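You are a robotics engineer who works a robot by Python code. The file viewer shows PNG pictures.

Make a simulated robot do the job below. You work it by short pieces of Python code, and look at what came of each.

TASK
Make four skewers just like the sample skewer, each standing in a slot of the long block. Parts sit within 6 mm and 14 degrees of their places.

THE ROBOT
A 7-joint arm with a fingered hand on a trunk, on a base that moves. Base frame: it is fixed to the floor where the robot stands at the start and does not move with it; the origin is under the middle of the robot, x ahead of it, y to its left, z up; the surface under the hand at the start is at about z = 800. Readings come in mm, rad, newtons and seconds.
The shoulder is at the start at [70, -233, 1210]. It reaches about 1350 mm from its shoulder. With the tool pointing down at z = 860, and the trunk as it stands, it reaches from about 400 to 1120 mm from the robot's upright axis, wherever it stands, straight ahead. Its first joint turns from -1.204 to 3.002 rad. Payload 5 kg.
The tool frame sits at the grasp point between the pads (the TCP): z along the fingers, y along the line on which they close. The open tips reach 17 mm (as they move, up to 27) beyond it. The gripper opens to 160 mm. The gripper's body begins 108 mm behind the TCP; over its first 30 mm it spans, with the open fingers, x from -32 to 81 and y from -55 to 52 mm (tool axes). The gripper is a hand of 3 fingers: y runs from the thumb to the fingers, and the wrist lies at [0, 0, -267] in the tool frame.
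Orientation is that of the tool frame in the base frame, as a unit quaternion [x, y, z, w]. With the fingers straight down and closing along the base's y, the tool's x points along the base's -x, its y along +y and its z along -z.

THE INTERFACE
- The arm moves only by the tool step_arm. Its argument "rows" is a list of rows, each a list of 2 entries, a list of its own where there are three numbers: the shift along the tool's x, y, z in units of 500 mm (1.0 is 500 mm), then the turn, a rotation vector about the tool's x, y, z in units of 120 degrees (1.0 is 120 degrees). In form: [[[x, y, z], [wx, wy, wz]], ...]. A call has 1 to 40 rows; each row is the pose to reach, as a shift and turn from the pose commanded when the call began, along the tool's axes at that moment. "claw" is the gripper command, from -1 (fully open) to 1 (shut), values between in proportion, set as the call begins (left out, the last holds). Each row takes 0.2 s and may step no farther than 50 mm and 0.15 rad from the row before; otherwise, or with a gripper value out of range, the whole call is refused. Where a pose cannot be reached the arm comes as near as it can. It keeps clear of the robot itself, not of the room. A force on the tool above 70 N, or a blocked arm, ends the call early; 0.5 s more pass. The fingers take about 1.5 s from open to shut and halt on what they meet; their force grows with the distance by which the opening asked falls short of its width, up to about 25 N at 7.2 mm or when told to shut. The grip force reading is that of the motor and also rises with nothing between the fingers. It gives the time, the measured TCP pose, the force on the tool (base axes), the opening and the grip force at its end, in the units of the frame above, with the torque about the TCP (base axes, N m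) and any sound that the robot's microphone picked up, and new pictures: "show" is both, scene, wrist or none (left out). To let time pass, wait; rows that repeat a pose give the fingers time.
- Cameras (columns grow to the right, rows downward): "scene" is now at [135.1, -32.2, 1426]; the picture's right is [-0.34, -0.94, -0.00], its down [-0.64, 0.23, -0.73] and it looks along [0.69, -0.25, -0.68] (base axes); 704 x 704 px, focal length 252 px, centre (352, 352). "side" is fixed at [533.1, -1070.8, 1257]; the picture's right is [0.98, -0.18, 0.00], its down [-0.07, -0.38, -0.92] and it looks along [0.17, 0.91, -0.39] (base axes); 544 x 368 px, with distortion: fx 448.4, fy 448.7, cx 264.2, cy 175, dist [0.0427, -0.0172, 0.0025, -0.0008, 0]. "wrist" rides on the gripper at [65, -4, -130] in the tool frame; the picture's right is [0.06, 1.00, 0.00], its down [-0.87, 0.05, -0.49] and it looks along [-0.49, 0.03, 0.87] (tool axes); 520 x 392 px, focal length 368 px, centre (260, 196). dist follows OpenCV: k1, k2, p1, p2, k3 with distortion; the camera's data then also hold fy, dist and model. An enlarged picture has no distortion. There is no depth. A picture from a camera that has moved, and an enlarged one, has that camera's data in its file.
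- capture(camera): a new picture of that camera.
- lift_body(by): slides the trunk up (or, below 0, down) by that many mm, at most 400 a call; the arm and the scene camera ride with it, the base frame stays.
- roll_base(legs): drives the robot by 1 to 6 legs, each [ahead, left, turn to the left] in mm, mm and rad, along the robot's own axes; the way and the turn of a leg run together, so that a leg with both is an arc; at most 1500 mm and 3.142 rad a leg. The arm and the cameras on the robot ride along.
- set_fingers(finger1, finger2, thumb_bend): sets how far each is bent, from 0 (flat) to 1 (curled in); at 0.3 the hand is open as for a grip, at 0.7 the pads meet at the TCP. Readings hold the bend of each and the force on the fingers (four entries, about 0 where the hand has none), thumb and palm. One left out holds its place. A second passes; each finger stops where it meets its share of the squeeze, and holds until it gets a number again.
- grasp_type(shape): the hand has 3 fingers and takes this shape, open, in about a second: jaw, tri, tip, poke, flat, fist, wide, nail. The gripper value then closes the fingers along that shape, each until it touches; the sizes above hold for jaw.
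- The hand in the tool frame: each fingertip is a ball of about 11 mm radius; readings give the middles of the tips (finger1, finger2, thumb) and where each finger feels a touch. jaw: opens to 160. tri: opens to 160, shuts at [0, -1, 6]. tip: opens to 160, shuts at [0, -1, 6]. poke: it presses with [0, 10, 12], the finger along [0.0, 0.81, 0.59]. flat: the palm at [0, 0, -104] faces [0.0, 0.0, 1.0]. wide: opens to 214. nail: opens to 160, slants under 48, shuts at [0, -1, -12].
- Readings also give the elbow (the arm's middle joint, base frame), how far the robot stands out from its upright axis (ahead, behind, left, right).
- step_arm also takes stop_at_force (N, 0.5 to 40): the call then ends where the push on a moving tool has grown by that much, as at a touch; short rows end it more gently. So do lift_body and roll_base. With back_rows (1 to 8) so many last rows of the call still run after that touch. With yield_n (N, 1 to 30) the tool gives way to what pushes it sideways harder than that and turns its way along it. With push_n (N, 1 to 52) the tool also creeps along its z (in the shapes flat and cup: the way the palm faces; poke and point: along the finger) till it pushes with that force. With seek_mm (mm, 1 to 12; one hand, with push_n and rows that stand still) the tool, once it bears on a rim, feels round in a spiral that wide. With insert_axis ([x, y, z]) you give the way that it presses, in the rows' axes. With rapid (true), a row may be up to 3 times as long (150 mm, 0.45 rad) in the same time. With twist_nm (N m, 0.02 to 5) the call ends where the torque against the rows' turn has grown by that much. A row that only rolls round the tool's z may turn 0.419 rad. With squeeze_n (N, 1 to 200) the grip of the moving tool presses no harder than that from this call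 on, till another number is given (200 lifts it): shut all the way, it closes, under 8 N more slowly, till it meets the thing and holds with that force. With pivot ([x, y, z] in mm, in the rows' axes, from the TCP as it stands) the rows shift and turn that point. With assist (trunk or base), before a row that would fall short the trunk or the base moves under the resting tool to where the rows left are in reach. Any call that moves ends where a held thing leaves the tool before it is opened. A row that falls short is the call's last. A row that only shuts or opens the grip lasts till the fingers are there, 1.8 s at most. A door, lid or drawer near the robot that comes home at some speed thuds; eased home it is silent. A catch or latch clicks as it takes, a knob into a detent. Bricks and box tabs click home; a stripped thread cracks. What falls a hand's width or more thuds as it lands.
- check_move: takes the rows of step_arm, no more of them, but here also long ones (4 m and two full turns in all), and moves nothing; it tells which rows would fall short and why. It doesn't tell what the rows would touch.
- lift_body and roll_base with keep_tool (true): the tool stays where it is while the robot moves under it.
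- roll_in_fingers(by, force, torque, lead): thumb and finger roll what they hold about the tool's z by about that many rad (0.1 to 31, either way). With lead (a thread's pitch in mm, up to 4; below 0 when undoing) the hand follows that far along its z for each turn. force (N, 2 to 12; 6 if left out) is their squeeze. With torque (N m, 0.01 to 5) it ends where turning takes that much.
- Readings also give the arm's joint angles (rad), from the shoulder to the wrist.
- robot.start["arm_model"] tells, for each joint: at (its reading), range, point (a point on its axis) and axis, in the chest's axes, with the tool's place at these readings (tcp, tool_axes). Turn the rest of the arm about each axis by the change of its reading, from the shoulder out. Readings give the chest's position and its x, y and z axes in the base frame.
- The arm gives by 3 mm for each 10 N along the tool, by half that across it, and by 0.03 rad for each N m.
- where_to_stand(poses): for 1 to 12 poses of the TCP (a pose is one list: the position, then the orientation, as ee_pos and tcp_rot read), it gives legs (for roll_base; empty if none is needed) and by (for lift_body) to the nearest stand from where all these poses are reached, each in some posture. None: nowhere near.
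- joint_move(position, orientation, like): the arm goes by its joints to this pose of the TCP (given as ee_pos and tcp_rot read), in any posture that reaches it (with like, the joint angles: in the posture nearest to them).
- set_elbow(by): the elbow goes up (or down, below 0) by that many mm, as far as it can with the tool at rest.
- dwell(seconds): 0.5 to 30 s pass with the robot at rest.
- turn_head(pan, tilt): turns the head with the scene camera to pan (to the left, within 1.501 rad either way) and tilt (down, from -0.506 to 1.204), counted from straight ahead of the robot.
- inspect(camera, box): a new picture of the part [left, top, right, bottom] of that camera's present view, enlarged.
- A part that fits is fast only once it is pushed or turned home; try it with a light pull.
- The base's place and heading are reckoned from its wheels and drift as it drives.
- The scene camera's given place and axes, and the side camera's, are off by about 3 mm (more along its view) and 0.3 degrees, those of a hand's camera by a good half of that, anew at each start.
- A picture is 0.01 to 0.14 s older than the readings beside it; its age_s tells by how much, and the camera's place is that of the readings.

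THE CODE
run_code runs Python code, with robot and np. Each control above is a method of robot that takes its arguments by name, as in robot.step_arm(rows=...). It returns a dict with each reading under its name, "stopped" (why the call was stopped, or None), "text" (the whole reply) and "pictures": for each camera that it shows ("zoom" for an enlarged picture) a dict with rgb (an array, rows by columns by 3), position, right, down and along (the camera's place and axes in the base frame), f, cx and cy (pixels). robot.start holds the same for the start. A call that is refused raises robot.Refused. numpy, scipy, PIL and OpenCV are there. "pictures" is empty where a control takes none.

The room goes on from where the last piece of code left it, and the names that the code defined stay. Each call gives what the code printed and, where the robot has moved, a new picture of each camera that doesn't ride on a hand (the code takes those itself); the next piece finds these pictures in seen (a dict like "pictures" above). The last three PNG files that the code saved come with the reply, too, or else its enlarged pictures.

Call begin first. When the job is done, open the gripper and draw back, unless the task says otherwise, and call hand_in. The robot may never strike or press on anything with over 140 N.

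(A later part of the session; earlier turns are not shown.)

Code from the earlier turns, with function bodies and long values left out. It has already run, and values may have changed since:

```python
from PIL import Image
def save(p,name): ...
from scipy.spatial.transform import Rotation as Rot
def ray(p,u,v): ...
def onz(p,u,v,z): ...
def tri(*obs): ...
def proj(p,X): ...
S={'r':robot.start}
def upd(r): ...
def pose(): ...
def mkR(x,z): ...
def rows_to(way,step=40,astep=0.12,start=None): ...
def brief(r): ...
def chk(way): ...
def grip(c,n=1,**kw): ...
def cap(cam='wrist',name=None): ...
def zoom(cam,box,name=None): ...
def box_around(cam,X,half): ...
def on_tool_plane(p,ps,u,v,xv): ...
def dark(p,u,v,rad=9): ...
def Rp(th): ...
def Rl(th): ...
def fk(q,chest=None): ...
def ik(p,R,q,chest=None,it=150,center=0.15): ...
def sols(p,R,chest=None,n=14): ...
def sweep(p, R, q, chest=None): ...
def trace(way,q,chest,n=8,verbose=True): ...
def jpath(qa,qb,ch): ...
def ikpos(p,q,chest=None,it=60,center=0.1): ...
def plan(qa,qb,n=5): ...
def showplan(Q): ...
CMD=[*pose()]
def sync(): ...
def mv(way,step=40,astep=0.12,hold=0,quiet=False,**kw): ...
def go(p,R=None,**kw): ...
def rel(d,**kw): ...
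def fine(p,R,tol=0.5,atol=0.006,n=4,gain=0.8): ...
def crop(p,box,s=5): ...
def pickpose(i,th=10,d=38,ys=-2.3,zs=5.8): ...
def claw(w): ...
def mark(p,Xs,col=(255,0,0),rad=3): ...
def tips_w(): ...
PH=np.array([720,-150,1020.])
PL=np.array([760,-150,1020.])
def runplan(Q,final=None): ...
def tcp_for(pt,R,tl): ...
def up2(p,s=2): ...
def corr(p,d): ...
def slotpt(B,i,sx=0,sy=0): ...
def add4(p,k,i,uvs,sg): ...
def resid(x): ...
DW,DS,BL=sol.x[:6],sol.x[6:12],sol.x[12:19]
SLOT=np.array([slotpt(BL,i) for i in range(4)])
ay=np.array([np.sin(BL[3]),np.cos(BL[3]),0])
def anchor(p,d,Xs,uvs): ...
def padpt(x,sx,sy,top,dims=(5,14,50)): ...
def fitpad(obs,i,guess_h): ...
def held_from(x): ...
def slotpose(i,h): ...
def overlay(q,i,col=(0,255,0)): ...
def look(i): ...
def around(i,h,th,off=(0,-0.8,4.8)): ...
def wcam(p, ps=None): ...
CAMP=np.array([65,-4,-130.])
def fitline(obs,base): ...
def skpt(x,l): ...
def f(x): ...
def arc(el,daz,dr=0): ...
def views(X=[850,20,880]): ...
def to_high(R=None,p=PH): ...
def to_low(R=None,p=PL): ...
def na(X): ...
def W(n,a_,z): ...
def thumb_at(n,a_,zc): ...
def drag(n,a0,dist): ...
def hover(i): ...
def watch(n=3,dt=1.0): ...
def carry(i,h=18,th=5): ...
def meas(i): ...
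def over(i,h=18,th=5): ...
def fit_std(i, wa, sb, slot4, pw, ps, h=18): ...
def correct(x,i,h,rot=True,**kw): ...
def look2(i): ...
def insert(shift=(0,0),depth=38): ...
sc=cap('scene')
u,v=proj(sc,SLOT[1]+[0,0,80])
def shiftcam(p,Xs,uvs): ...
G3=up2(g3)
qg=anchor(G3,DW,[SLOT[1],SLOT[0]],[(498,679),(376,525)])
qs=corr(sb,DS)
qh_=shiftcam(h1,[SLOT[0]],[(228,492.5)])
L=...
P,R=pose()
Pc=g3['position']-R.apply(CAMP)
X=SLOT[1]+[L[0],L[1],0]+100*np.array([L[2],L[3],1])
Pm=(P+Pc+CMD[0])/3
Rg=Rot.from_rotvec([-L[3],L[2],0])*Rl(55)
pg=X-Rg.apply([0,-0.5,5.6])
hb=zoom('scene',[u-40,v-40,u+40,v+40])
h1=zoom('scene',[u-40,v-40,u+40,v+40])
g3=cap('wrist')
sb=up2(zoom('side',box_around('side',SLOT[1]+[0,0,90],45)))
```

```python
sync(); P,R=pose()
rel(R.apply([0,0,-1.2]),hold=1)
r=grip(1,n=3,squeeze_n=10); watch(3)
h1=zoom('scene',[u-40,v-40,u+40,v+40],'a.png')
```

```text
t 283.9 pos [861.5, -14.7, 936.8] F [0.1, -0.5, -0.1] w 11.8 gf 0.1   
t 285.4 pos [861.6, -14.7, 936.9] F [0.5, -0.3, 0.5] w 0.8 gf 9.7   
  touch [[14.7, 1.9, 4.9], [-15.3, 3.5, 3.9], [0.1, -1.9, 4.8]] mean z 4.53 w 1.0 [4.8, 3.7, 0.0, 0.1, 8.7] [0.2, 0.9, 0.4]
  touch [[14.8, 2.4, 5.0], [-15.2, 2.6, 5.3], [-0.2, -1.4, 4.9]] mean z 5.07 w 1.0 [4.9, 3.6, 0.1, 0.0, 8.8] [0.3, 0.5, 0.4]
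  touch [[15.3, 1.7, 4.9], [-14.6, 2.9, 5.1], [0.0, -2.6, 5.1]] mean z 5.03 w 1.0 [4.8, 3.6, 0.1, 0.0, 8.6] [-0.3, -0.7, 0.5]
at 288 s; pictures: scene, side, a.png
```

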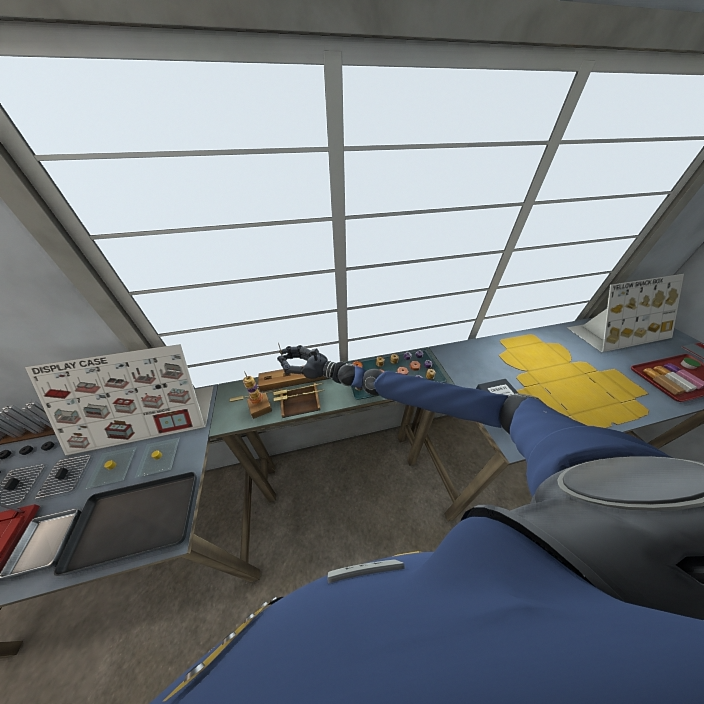

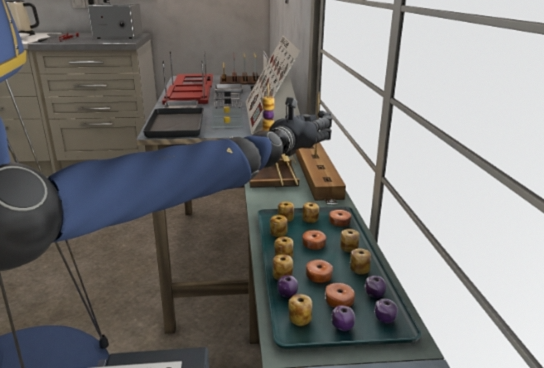

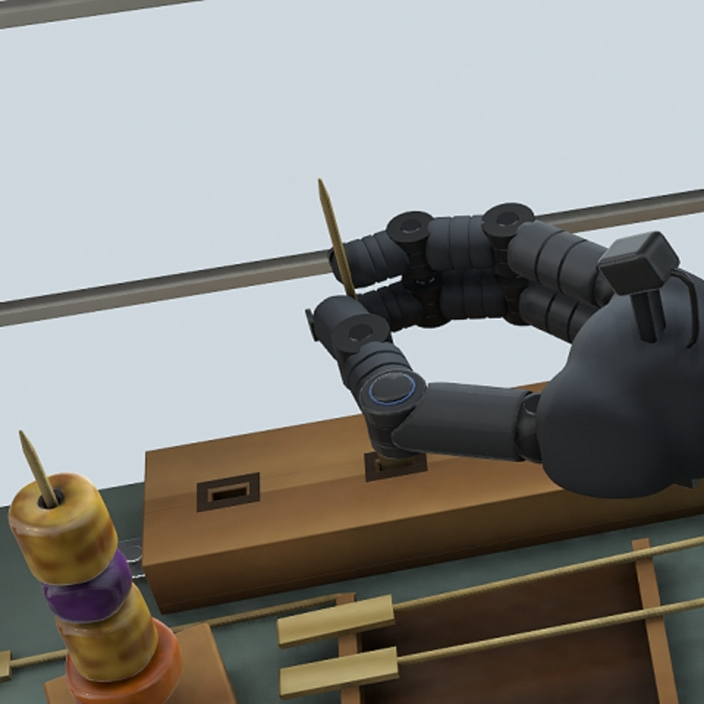

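```python
r=rel([0,0,20],step=4,stop_at_force=5); watch(1,1.5)
t=S['r'].get('touch')
if t and None not in t and 4.0<np.mean([x[2] for x in t])<6.2:
    r=rel([0,0,21],step=5,stop_at_force=5); r=rel(ay*75,step=15,hold=1); print(r.get('touch'))
    wa=up2(zoom('wrist',[150,235,358,392])); save(wa,'a.png')
    sb=up2(zoom('side',box_around('side',SLOT[0]+[0,0,105],50))); save(sb,'b.png')
    sc=cap('scene'); u,v=proj(sc,SLOT[0]+[0,0,90]); h1=zoom('scene',[u-40,v-40,u+40,v+40],'c.png')
```

```text
t 289.8 pos [861.7, -14.8, 955.1] F [-1.0, -0.2, -1.1] w 1.0 gf 9.9   
  touch [[15.1, 1.6, 5.4], [-14.7, 3.4, 5.1], [-0.5, -1.9, 4.9]] mean z 5.13 w 1.0 [5.0, 3.6, 0.1, 0.1, 8.6] [0.5, 0.0, -0.9]
t 292.8 pos [863.4, -15.4, 976.9] F [0.4, 0.1, 0.1] w 1.1 gf 10.6   
t 294.4 pos [866.5, 58.2, 975.0] F [-0.9, 0.7, 0.4] w 1.1 gf 9.5   
[[15.2, 1.6, 5.3], [-15.6, 3.3, 5.3], [-0.1, -1.8, 4.3]]
at 294 s; pictures: scene, side, a.png, b.png, c.png
```

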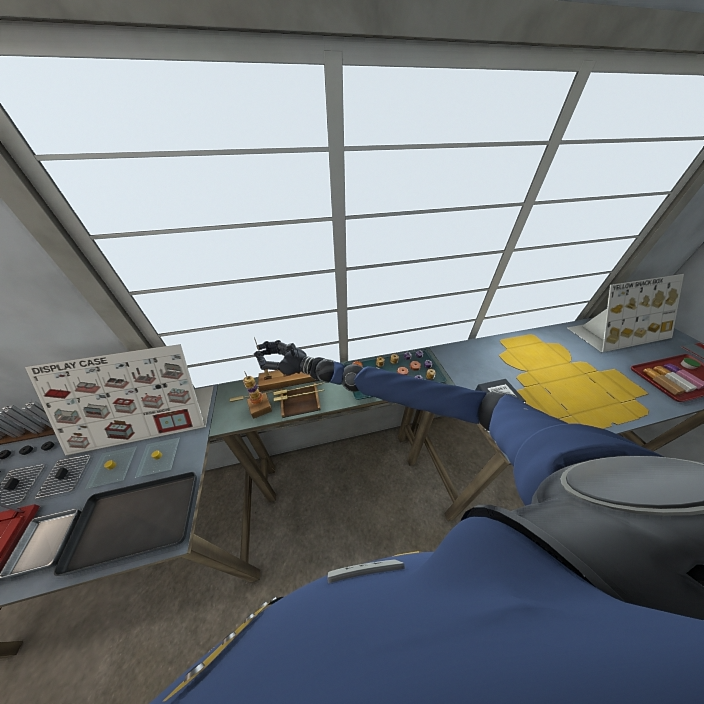

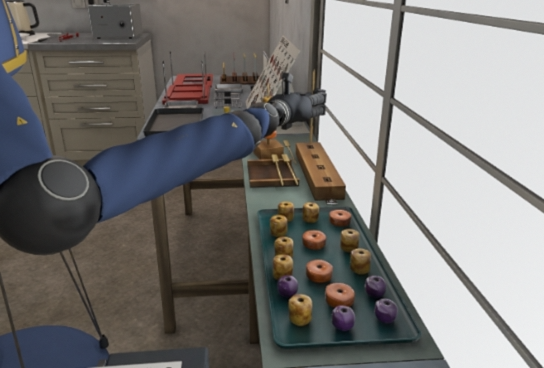

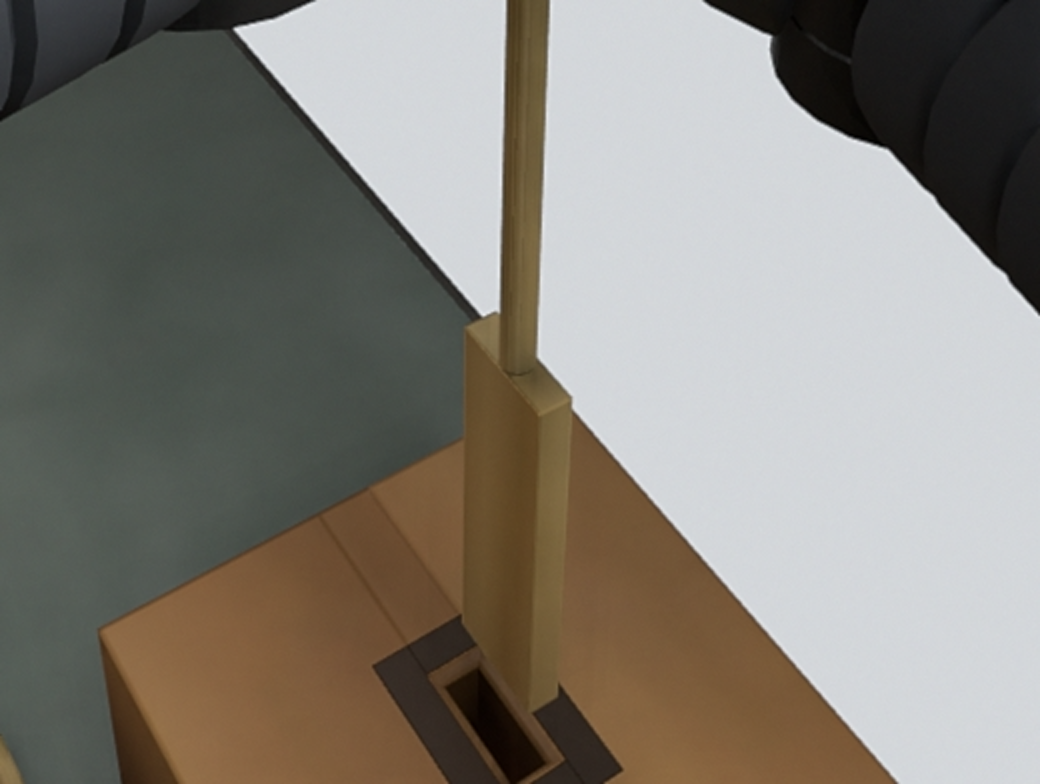

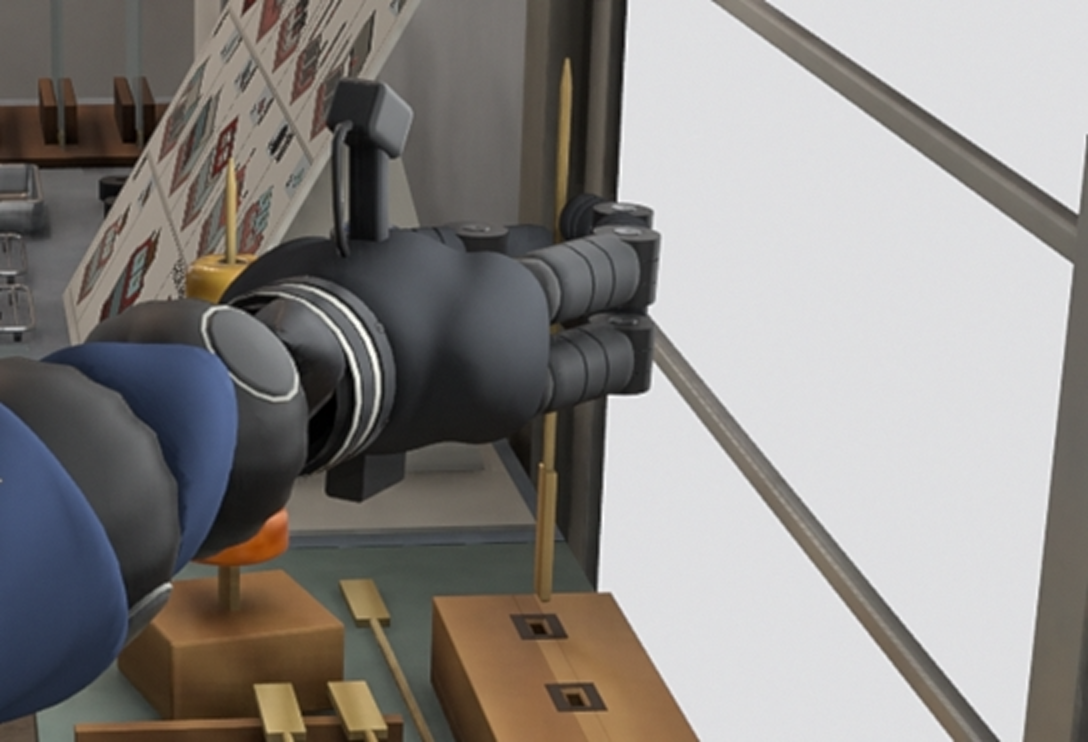

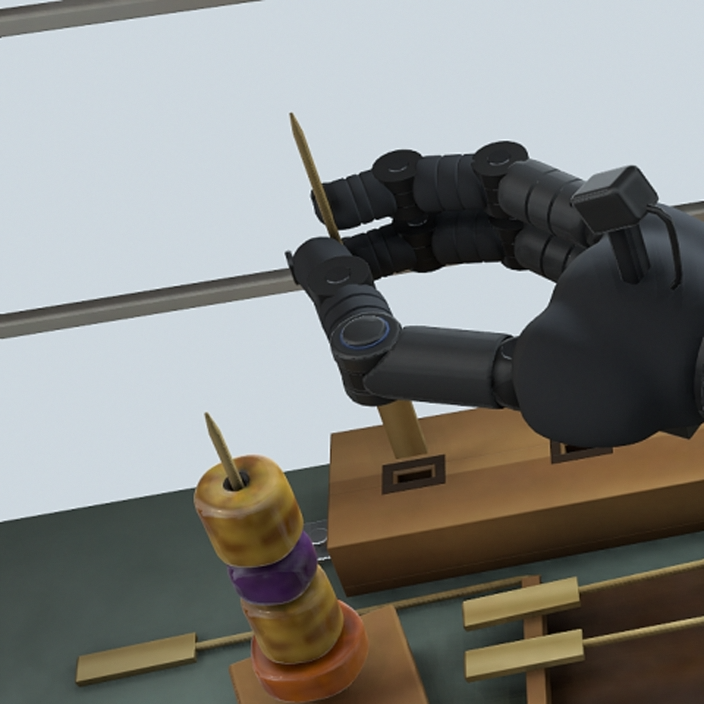

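```python
qw=anchor(wa,DW,[slotpt(BL,0,-1,1),slotpt(BL,0,1,-1)],[(372,665),(622,770)]); qs=corr(sb,DS); qh_=shiftcam(h1,[SLOT[0]],[(413.5,474)])
x=fitpad([(qw,(-1,1,1),(466,327)),(qw,(1,1,1),(497,311)),(qw,(1,-1,1),(572,400)),(qw,(-1,-1,1),(541,416)),(qw,(-1,1,0),(462,621)),(qw,(-1,-1,0),(532,713)),(qw,(1,-1,0),(559,697)),
  (qs,(-1,-1,0),(541,601)),(qs,(1,-1,0),(551,600)),(qs,(0,0,4),(568,57)),(qh_,(0,0,4),(291,112)),(qh_,(-1,-1,0),(427,454)),(qh_,(-1,1,0),(395,460))],0,14)
r=correct(x,0,4); print(r.get('touch')); wa,sa=look2(0)
sc=cap('scene'); u,v=proj(sc,SLOT[0]+[0,0,20]); h1=zoom('scene',[u-25,v-25,u+25,v+25],'c.png')
```

```text
butt off (n,a,z) [ 1.02 -1.98 12.6 ] tilt about n,a, yaw deg [ 0.26 -0.35 -0.38] res 0.71
t 295.2 pos [867.8, 62.3, 967.6] F [-0.1, 0.2, -0.9] w 1.1 gf 9.8   
[[15.6, 0.9, 4.9], [-15.0, 3.1, 5.1], [0.3, -1.8, 4.5]]
at 295 s; pictures: scene, side, a.png, b.png, c.png
```

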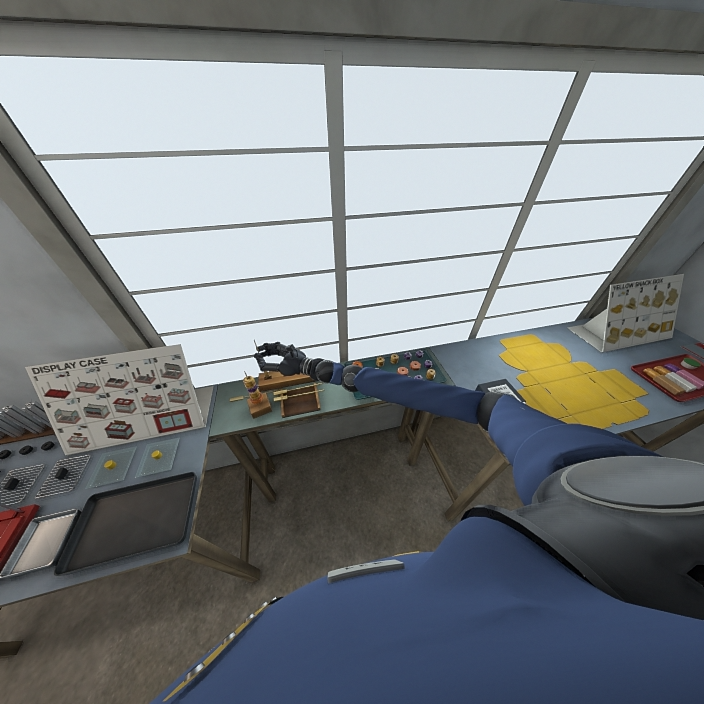

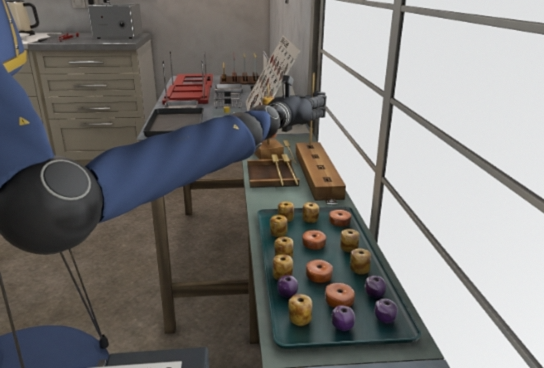

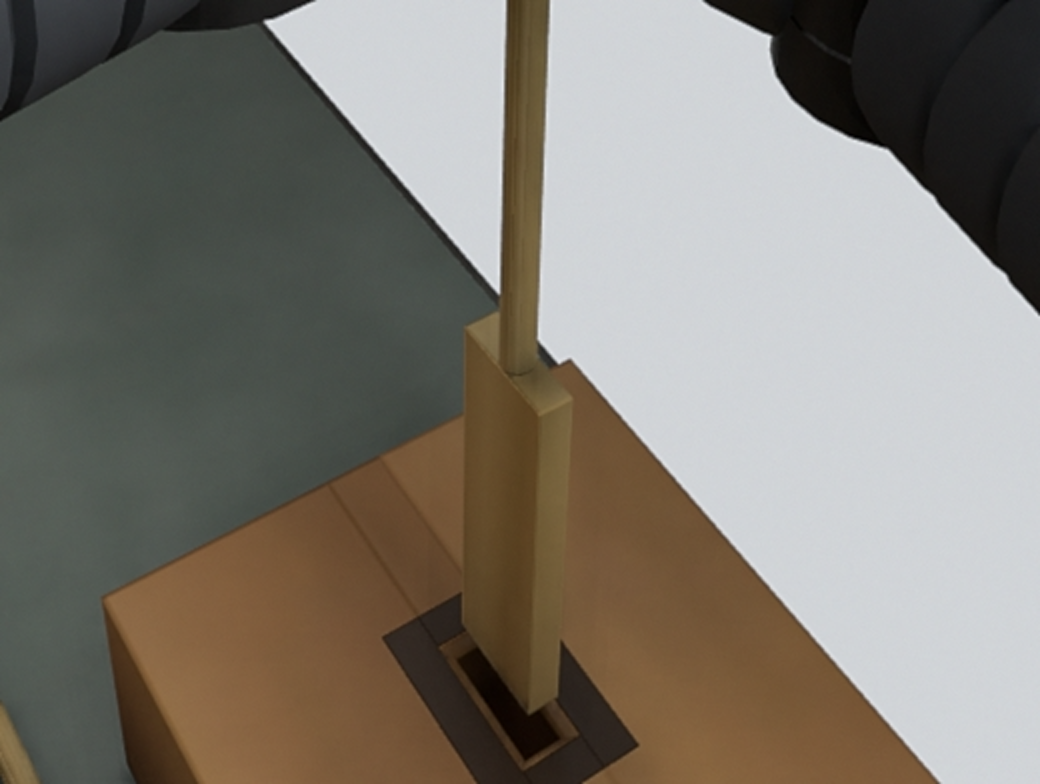

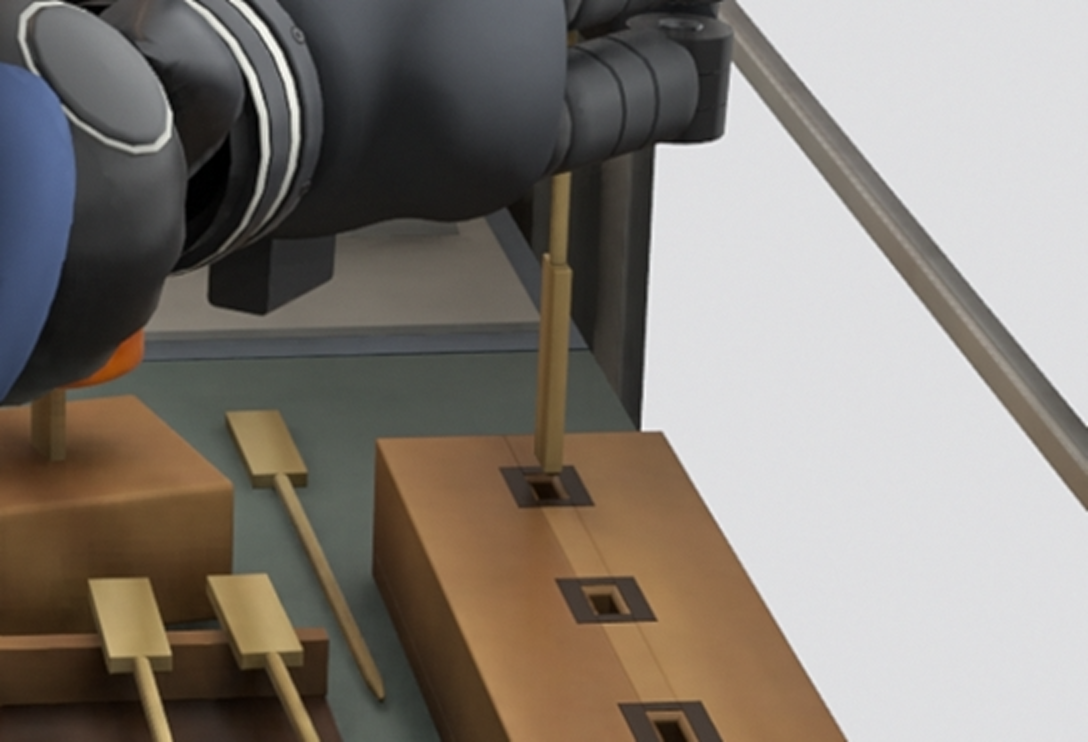

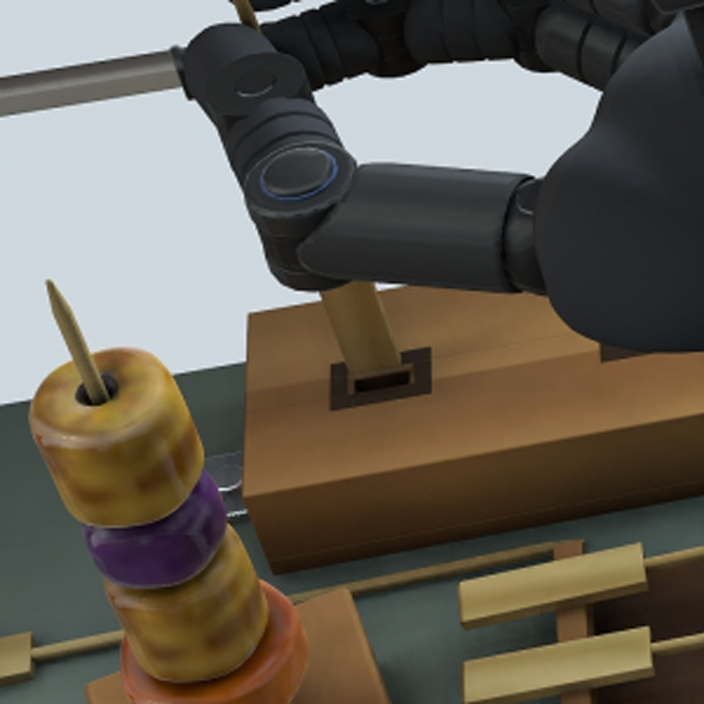

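```python
d=insert((-0.2,0))
if d>29:
    r=grip(claw(24),n=3)
    P,R=pose(); rel(R.apply([0,0,-45]),step=10,stop_at_force=4)
    r=mv([(CMD[0]+[-10,-40,60],None),([790,-130,1020],Rl(40))],step=25)
    sb=up2(zoom('side',box_around('side',SLOT[0]+[0,0,80],50))); save(sb,'b.png')
else: wa,sa=look2(0)
```

```text
t 300.1 pos [868.1, 61.9, 933.9] F [-0.6, -0.1, 1.4] w 1.1 gf 9.8 STOP: stopped in row 22: the force on the tool changed by as much as was asked; the commanded pose now lies on the row's line, as far along as the tool got 
went down 33.700000000000045 [-0.6, -0.1, 1.4] [[15.1, 1.6, 4.2], [-14.5, 3.4, 5.2], [0.7, -2.3, 3.9]]
t 301.6 pos [868.0, 61.9, 933.4] F [-0.1, 0.2, -0.2] w 23.5 gf 0.1   
t 303.8 pos [837.4, 27.9, 935.4] F [0.5, -1.0, -0.2] w 23.5 gf 0.0   
t 306.1 pos [791.2, -129.3, 1020.0] F [-0.2, 0.2, 0.1] w 24.1 gf 0.1
at 306 s; pictures: scene, side, b.png
```

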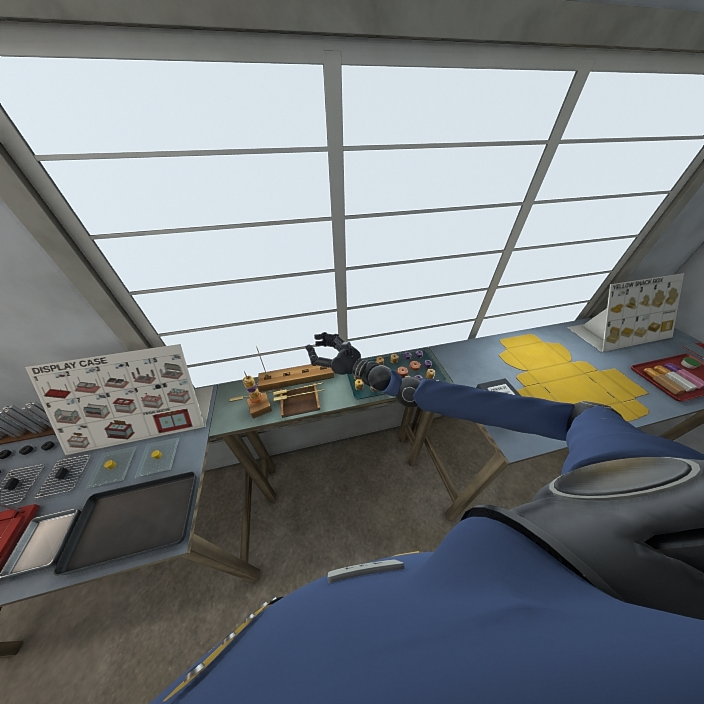

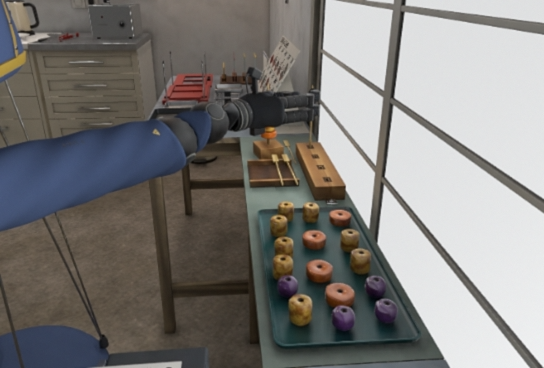

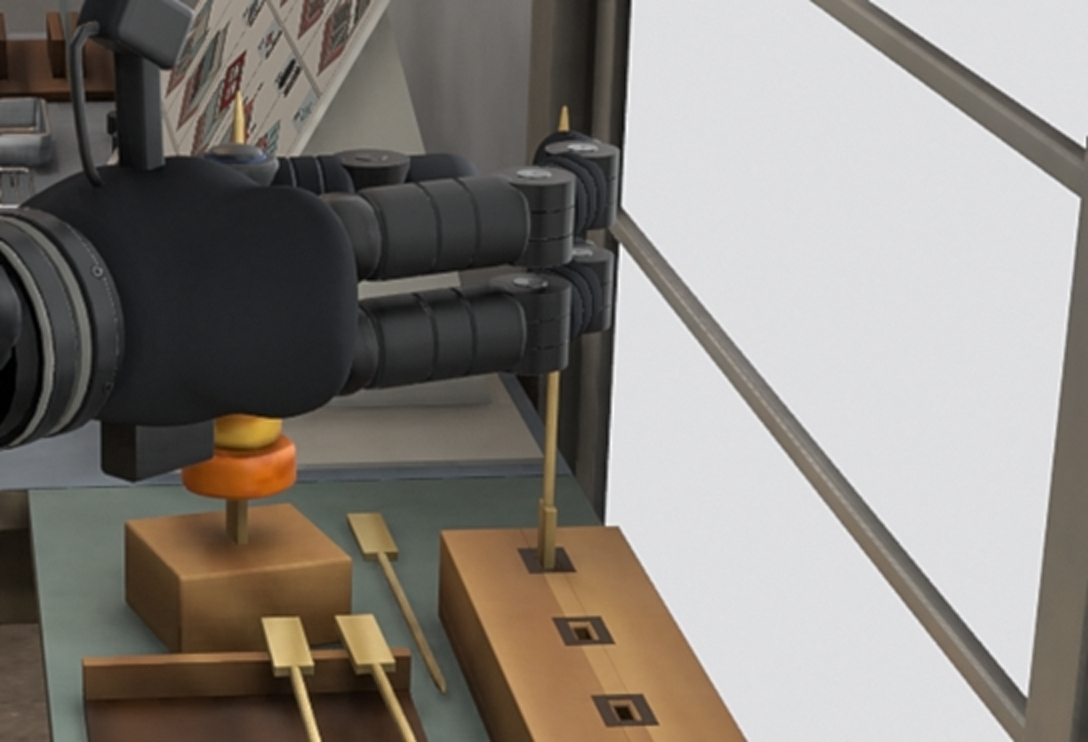

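```python
go(PL,Rl(40),quiet=True)
to_high(Rp(10)); print(S['r']['chest position'])
r=grip(claw(10),n=3)
pp,RR,wz=hover(1)
```

```text
t 309.8 pos [750.3, -150.3, 1025.2] F [-0.1, 0.1, 0.1] w 24.1 gf 0.0   
   dq [-0.01  0.01  0.02  0.01 -0.01 -0.   -0.  ] [244.2, -728.3, 1186.1]
t 311.8 pos [744.9, -150.4, 1026.2] F [-0.2, 0.1, -0.4] w 24.1 gf 0.0   
   dq [-0.03  0.    0.06  0.02 -0.03 -0.01 -0.  ] [288.5, -730.6, 1245.3]
t 314.0 pos [736.9, -148.0, 1024.6] F [0.3, 0.0, 1.2] w 24.1 gf 0.1   
   dq [ 0.    0.    0.01  0.01 -0.01 -0.01  0.01] [349.7, -715.2, 1314.7]
t 316.3 pos [729.5, -148.3, 1024.1] F [0.4, -0.7, 1.1] w 24.1 gf 0.2   
   dq [ 0.03  0.   -0.04  0.02  0.02 -0.    0.01] [437.9, -661.1, 1409.7]
t 318.3 pos [719.2, -151.1, 1019.8] F [0.5, 0.6, -0.4] w 24.1 gf 0.1   
   dq [-0.03  0.02  0.05  0.02 -0.05 -0.02  0.  ] [532.5, -533.1, 1499.2]
[5.5, -4.3, 1388.5]
t 319.8 pos [719.2, -150.7, 1019.8] F [-0.3, -0.3, -0.4] w 10.0 gf 0.1   
t 320.8 pos [751.2, -71.7, 959.3] F [-0.1, -0.8, 0.1] w 9.7 gf 0.0   
t 322.1 pos [752.2, -29.5, 875.9] F [-0.5, -0.5, 0.2] w 9.7 gf 0.2   
t 323.2 pos [750.4, -29.9, 848.7] F [0.5, 0.2, 0.0] w 9.7 gf 0.0   
fine 1 err [ 0.82  0.43 -0.29] [-0.22 -0.   -0.06]
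[[14.6, 14.7, 5.4], [-15.3, 15.2, 6.1], [0.1, -17.0, 4.8]]
at 324 s; pictures: scene, side, a.png, b.png
```

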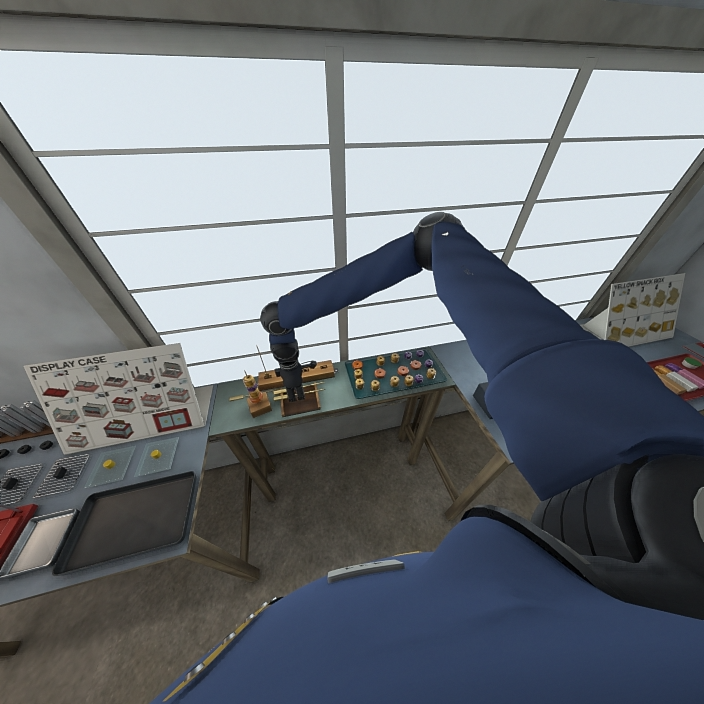

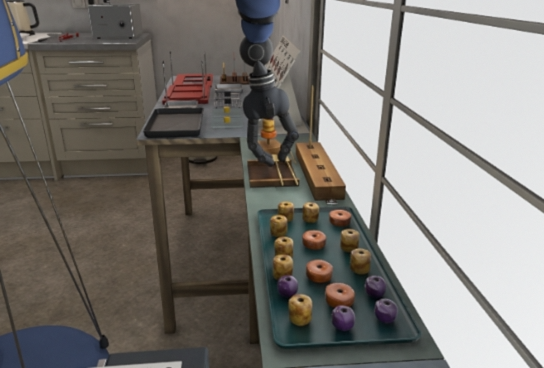

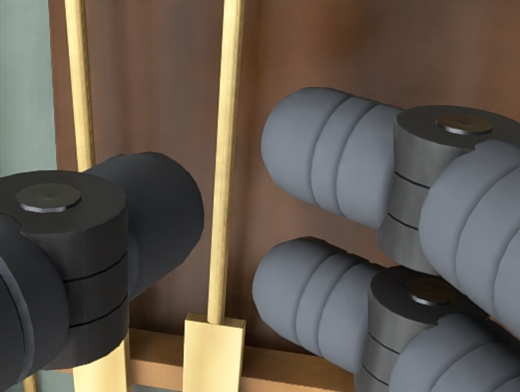

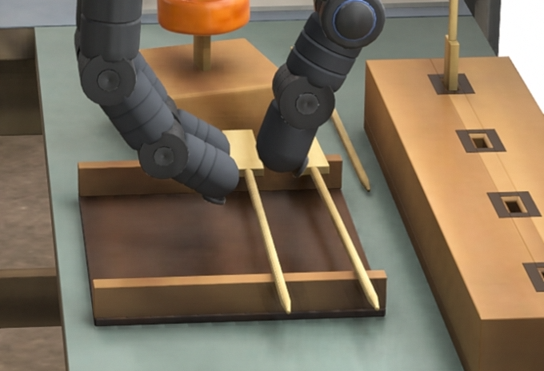

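```python
def take(pp,dx=0.0):
    r=rel(pp-pose()[0]+[dx,0,0],step=4,stop_at_force=3,hold=1)
    print(pp-pose()[0], r.get('touch'))
    wz=zoom('wrist',[150,70,390,250],'a.png')
    r=grip(1,n=3,squeeze_n=11); watch(2)
    rel([-1,0,8],step=4); watch(2,1.5)
    cap('wrist','c.png'); zoom('side',box_around('side',pp+[10,0,10],31),'b.png')
take(pp,0.0)
```

```text
t 325.5 pos [755.6, -31.4, 823.5] F [-0.3, -1.4, -0.1] w 9.7 gf 0.1   
[-0.86 -0.08  1.19] None
t 326.8 pos [755.7, -31.4, 823.6] F [0.4, -0.6, -0.8] w 0.9 gf 11.3   
  touch [[14.6, 1.7, 4.6], [-15.1, 2.5, 4.1], [0.2, -2.0, 4.0]] mean z 4.23 w 0.8 [4.6, 4.8, 0.0, 0.1, 9.6] [-0.7, 1.7, 0.3]
  touch [[15.0, 2.0, 4.0], [-15.2, 2.1, 3.8], [0.0, -2.5, 3.8]] mean z 3.87 w 0.8 [4.5, 4.8, 0.0, 0.1, 9.6] [-0.5, 0.2, -0.3]
t 330.0 pos [754.6, -32.3, 832.6] F [-0.4, -0.7, 0.8] w 0.8 gf 11.6   
  touch [[15.0, 1.8, 2.6], [-15.0, 2.4, 3.9], [0.6, -2.2, 3.9]] mean z 3.47 w 1.3 [5.0, 5.0, 0.0, 0.0, 9.9] [-0.2, -1.5, -0.7]
  touch [[14.2, 2.0, 3.3], [-14.6, 2.1, 4.6], [-0.2, -1.9, 3.3]] mean z 3.73 w 1.3 [5.1, 5.0, 0.0, 0.1, 9.9] [1.1, 0.1, -0.7]
at 333 s; pictures: scene, side, a.png, c.png, b.png
```

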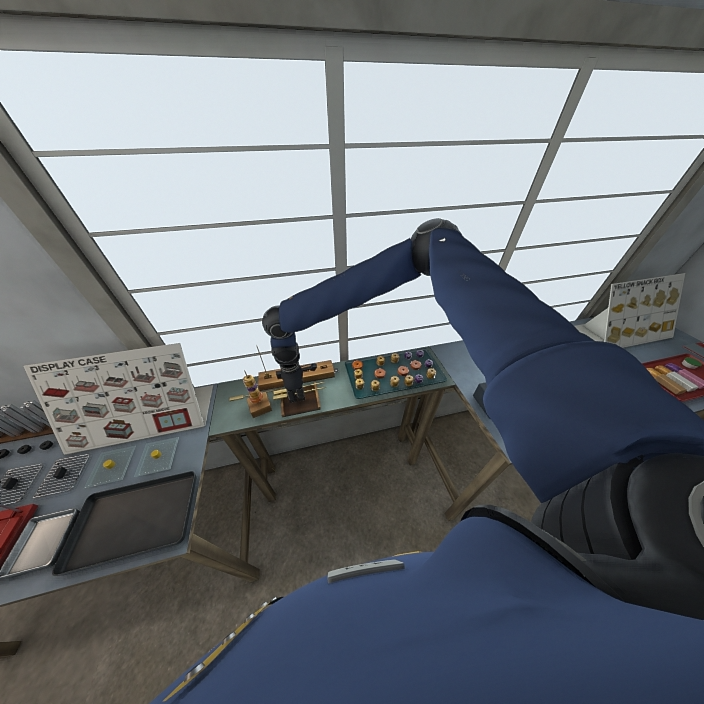

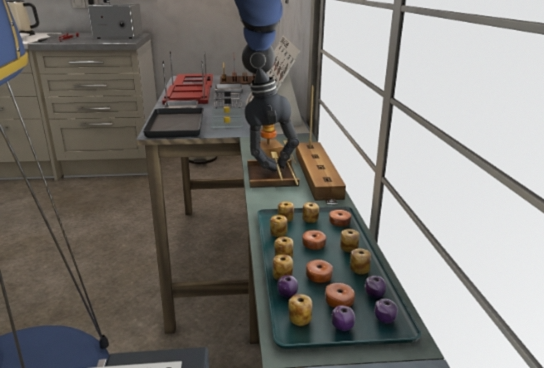

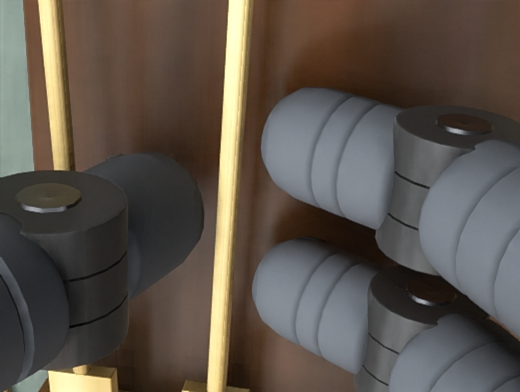

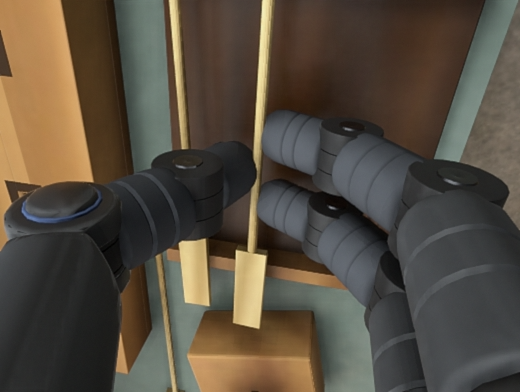

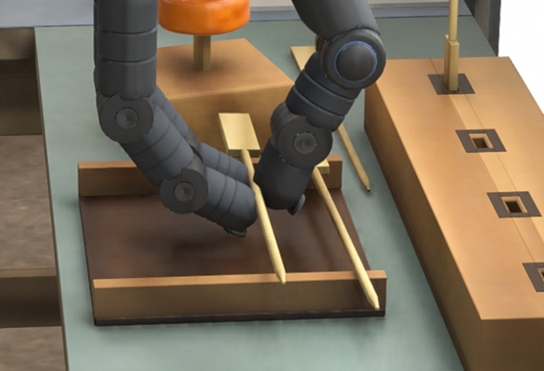

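```python
r=rel([1,0,-9],step=2,stop_at_force=2,hold=1)
r=grip(claw(10),n=4)
print(pp-pose()[0])
wz=zoom('wrist',[150,70,390,250],'a.png'); zoom('side',box_around('side',pp+[10,0,10],31),'b.png');
```

```text
t 334.7 pos [755.5, -31.4, 824.2] F [0.1, 0.7, 0.9] w 1.3 gf 11.0   
t 336.3 pos [755.6, -31.4, 824.3] F [0.7, -0.1, 0.2] w 8.7 gf 0.0   
[-0.86 -0.08  0.39]
at 336 s; pictures: scene, side, a.png, b.png
```

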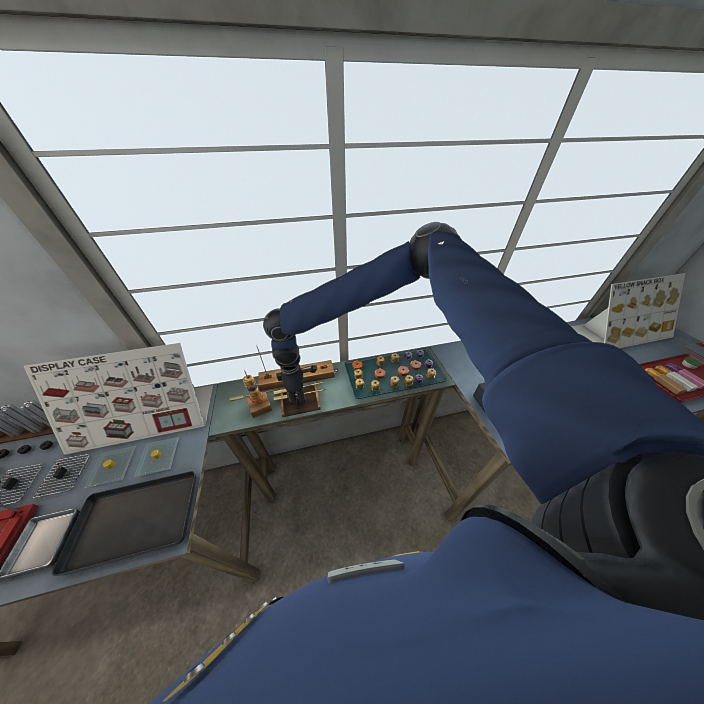

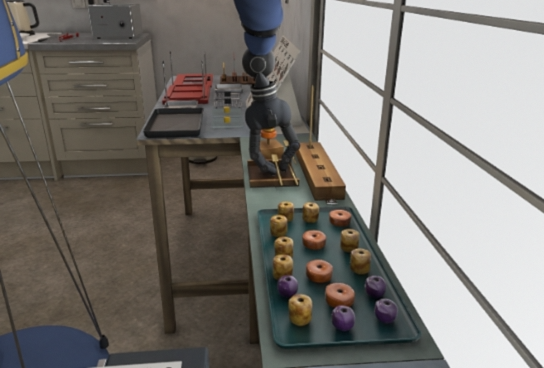

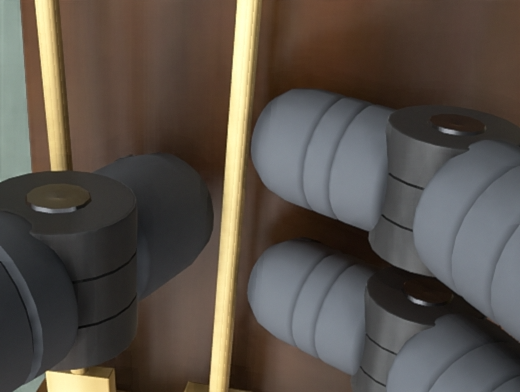

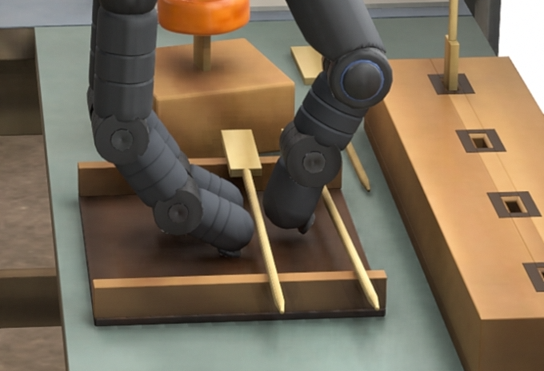

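```python
r=rel([-0.2,0,1.2],hold=1)
r=grip(1,n=3,squeeze_n=11); watch(3)
rel([-1,0,8],step=4); watch(3,1.5)
cap('wrist','c.png');
```

```text
t 337.1 pos [755.3, -31.2, 824.6] F [0.4, -0.1, 0.1] w 9.5 gf 0.0   
t 338.3 pos [755.4, -31.2, 824.5] F [0.4, -0.2, 0.3] w 2.4 gf 11.1   
  touch [[15.0, 2.9, 4.5], [-15.5, 3.7, 3.8], [-0.9, -1.3, 4.4]] mean z 4.23 w 1.2 [4.7, 4.9, 0.0, 0.1, 9.5] [0.7, -0.2, -0.4]
  touch [[14.7, 3.0, 4.2], [-15.1, 2.6, 4.3], [-0.1, -1.5, 4.3]] mean z 4.27 w 1.2 [4.7, 4.8, 0.0, 0.0, 9.7] [-0.4, 0.2, 0.2]
  touch [[15.0, 2.5, 4.2], [-14.6, 3.2, 4.6], [-0.1, -0.7, 3.7]] mean z 4.17 w 1.2 [4.7, 4.8, 0.0, 0.1, 9.6] [-0.6, 0.8, 0.2]
t 342.4 pos [755.0, -31.5, 832.8] F [0.6, -0.8, -0.7] w 1.2 gf 10.9   
  touch [[15.3, 3.3, 3.4], [-14.7, 2.5, 4.4], [0.3, -1.3, 4.2]] mean z 4.0 w 1.2 [4.7, 4.8, 0.0, 0.0, 9.6] [0.1, 0.1, 0.3]
  touch [[14.9, 3.1, 4.0], [-14.6, 3.2, 4.1], [-0.1, -1.3, 4.1]] mean z 4.07 w 1.9 [5.3, 4.9, 0.0, 0.0, 10.3] [-0.3, 0.6, 0.2]
  touch [[15.3, 2.6, 3.9], [-14.8, 3.0, 4.0], [-0.3, -0.6, 3.9]] mean z 3.93 w 1.9 [5.3, 4.9, 0.0, 0.1, 10.2] [-0.4, 0.3, 0.6]
at 347 s; pictures: scene, side, c.png
```

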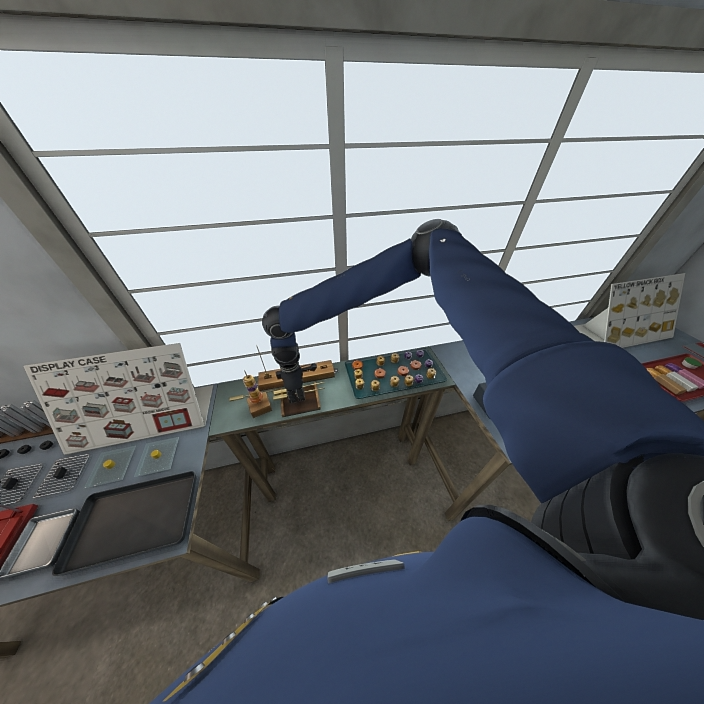

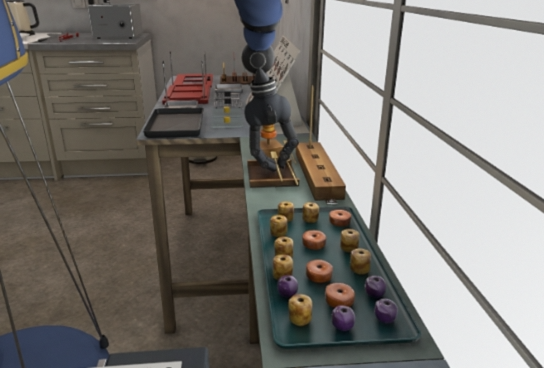

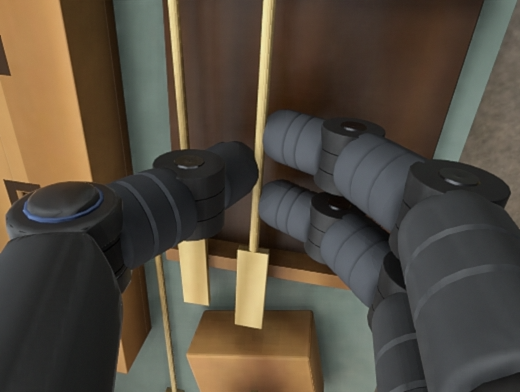

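```python
r=rel([1,0,-8.5],step=2,stop_at_force=2,hold=1)
r=grip(claw(10),n=4)
r=rel([-0.3,0,2.0],hold=1)
r=grip(1,n=3,squeeze_n=10); watch(3)
rel([-1,0,8],step=4); watch(3,2)
cap('wrist','c.png');
```

```text
t 348.3 pos [756.6, -32.0, 825.1] F [0.6, 0.2, 0.5] w 1.9 gf 11.7   
t 349.9 pos [756.6, -31.9, 825.2] F [0.5, -0.6, -0.5] w 10.5 gf 0.0   
t 350.4 pos [755.6, -32.7, 826.3] F [0.4, -0.4, -0.1] w 10.5 gf 0.0   
t 351.8 pos [755.6, -32.8, 826.2] F [0.5, 0.0, -0.4] w 2.3 gf 10.2   
  touch [[16.0, 3.6, 4.6], [-15.0, 3.4, 4.6], [0.1, -0.7, 5.2]] mean z 4.8 w 2.3 [4.0, 3.8, 0.1, 0.1, 7.7] [-0.4, 0.0, 0.5]
  touch [[15.5, 3.3, 4.8], [-14.4, 2.9, 5.4], [0.5, -0.3, 4.5]] mean z 4.9 w 2.3 [4.0, 3.8, 0.0, 0.0, 7.7] [0.4, -0.8, 0.5]
  touch [[15.1, 3.5, 5.1], [-15.1, 3.6, 5.5], [-0.4, -1.3, 4.8]] mean z 5.13 w 2.6 [4.2, 4.2, 0.0, 0.0, 8.4] [0.0, 0.1, 0.0]
t 355.7 pos [753.4, -31.3, 835.4] F [-0.6, -0.2, 0.4] w 2.6 gf 10.1   
  touch [[15.1, 3.5, 5.0], [-15.3, 3.2, 4.4], [0.7, -0.9, 4.8]] mean z 4.73 w 2.6 [4.2, 4.1, 0.1, 0.1, 8.4] [0.8, 0.1, -0.1]
  touch [[15.3, 1.2, 5.2], [-14.4, 2.4, 5.2], [0.0, -1.9, 5.0]] mean z 5.13 w 2.2 [3.7, 4.0, 0.0, 0.0, 7.6] [-0.5, -0.4, -0.3]
  touch [[15.2, 2.1, 5.5], [-14.6, 1.6, 4.8], [0.0, -2.4, 4.6]] mean z 4.97 w 2.2 [3.6, 4.0, 0.1, 0.1, 7.6] [-0.2, 0.0, -0.5]
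at 362 s; pictures: scene, side, c.png
```

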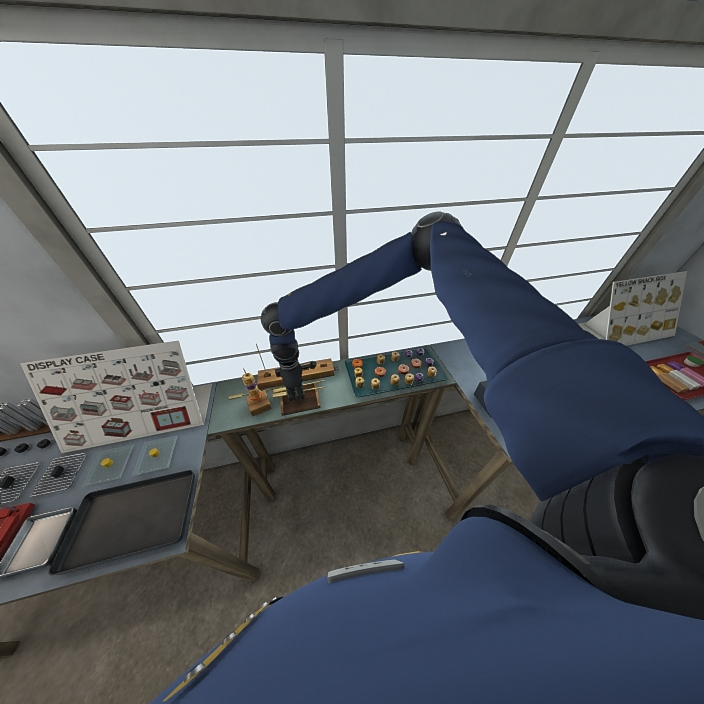

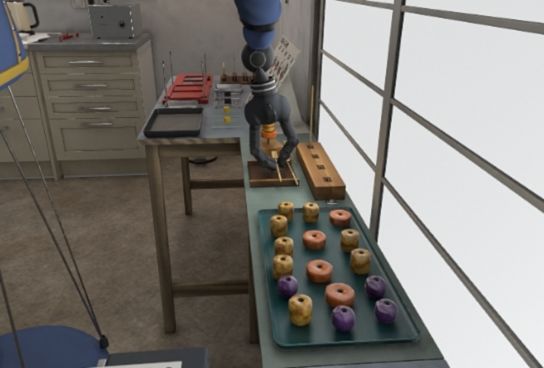

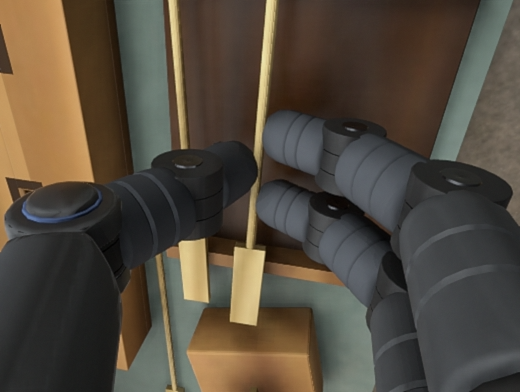

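```python
def to_low(R=None,p=PL):
    R=R or Rl(10)
    qa=np.array(S['r']['joint angles']); qb,e,_=ik(p,R,[0.166,0.606,-0.834,2.194,0.817,-0.557,1.744],center=0.0)
    Q=plan(qa,qb,n=4); ok=runplan(Q[:-1])
    assert ok
    c=robot.check_move(rows=rows_to([(p,R)],100,0.3)); assert 'every row' in c['text'],c['text']
    r=go(p,R,astep=0.1); print(r['elbow'],r['chest position'],r.get('touch'))
def carry(i,th=5):
    rel([-5,-10,60],step=20,quiet=True); go(PH,Rp(10),step=35,quiet=True)
    to_low(Rl(th))
    dz=1385-S['r']['chest position'][2]
    if abs(dz)>15: r=upd(robot.lift_body(by=float(dz))); CMD[0]=CMD[0]+[0,0,dz]
    return over(i,th=th)
wa,sb=carry(1)
```

```text
t 367.1 pos [729.1, -149.4, 1024.5] F [0.1, -0.5, -0.1] w 1.6 gf 9.4   
   dq [-0.    0.    0.04  0.01 -0.04 -0.    0.02] [376.2, -702.2, 1331.2]
t 370.1 pos [737.8, -150.3, 1013.4] F [-0.2, 0.2, -0.1] w 1.6 gf 9.9   
   dq [-0.03  0.    0.05  0.01 -0.03 -0.01  0.  ] [274.7, -739.0, 1224.2]
t 372.9 pos [747.2, -150.2, 1014.0] F [-0.4, 0.6, -0.8] w 1.3 gf 10.6   
   dq [ 0.01  0.01 -0.01  0.01  0.   -0.01 -0.  ] [228.8, -699.8, 1089.9]
t 376.2 pos [759.7, -149.8, 1019.3] F [0.4, 1.0, 0.3] w 2.6 gf 10.0   
[201.7, -512.5, 888.4] [3.0, -4.6, 1361.5] [[14.4, 2.0, 4.7], [-15.8, 2.9, 5.4], [0.4, -0.9, 5.2]]
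t 379.7 pos [856.3, -10.6, 940.5] F [0.8, -0.2, 0.4] w 2.6 gf 10.0   
[856.72  -9.83 940.99] [269.5, -366.0, 877.4] [[15.0, 3.4, 4.4], [-14.7, 3.2, 5.2], [0.3, -0.8, 4.6]]
at 380 s; pictures: scene, side, a.png, b.png
```

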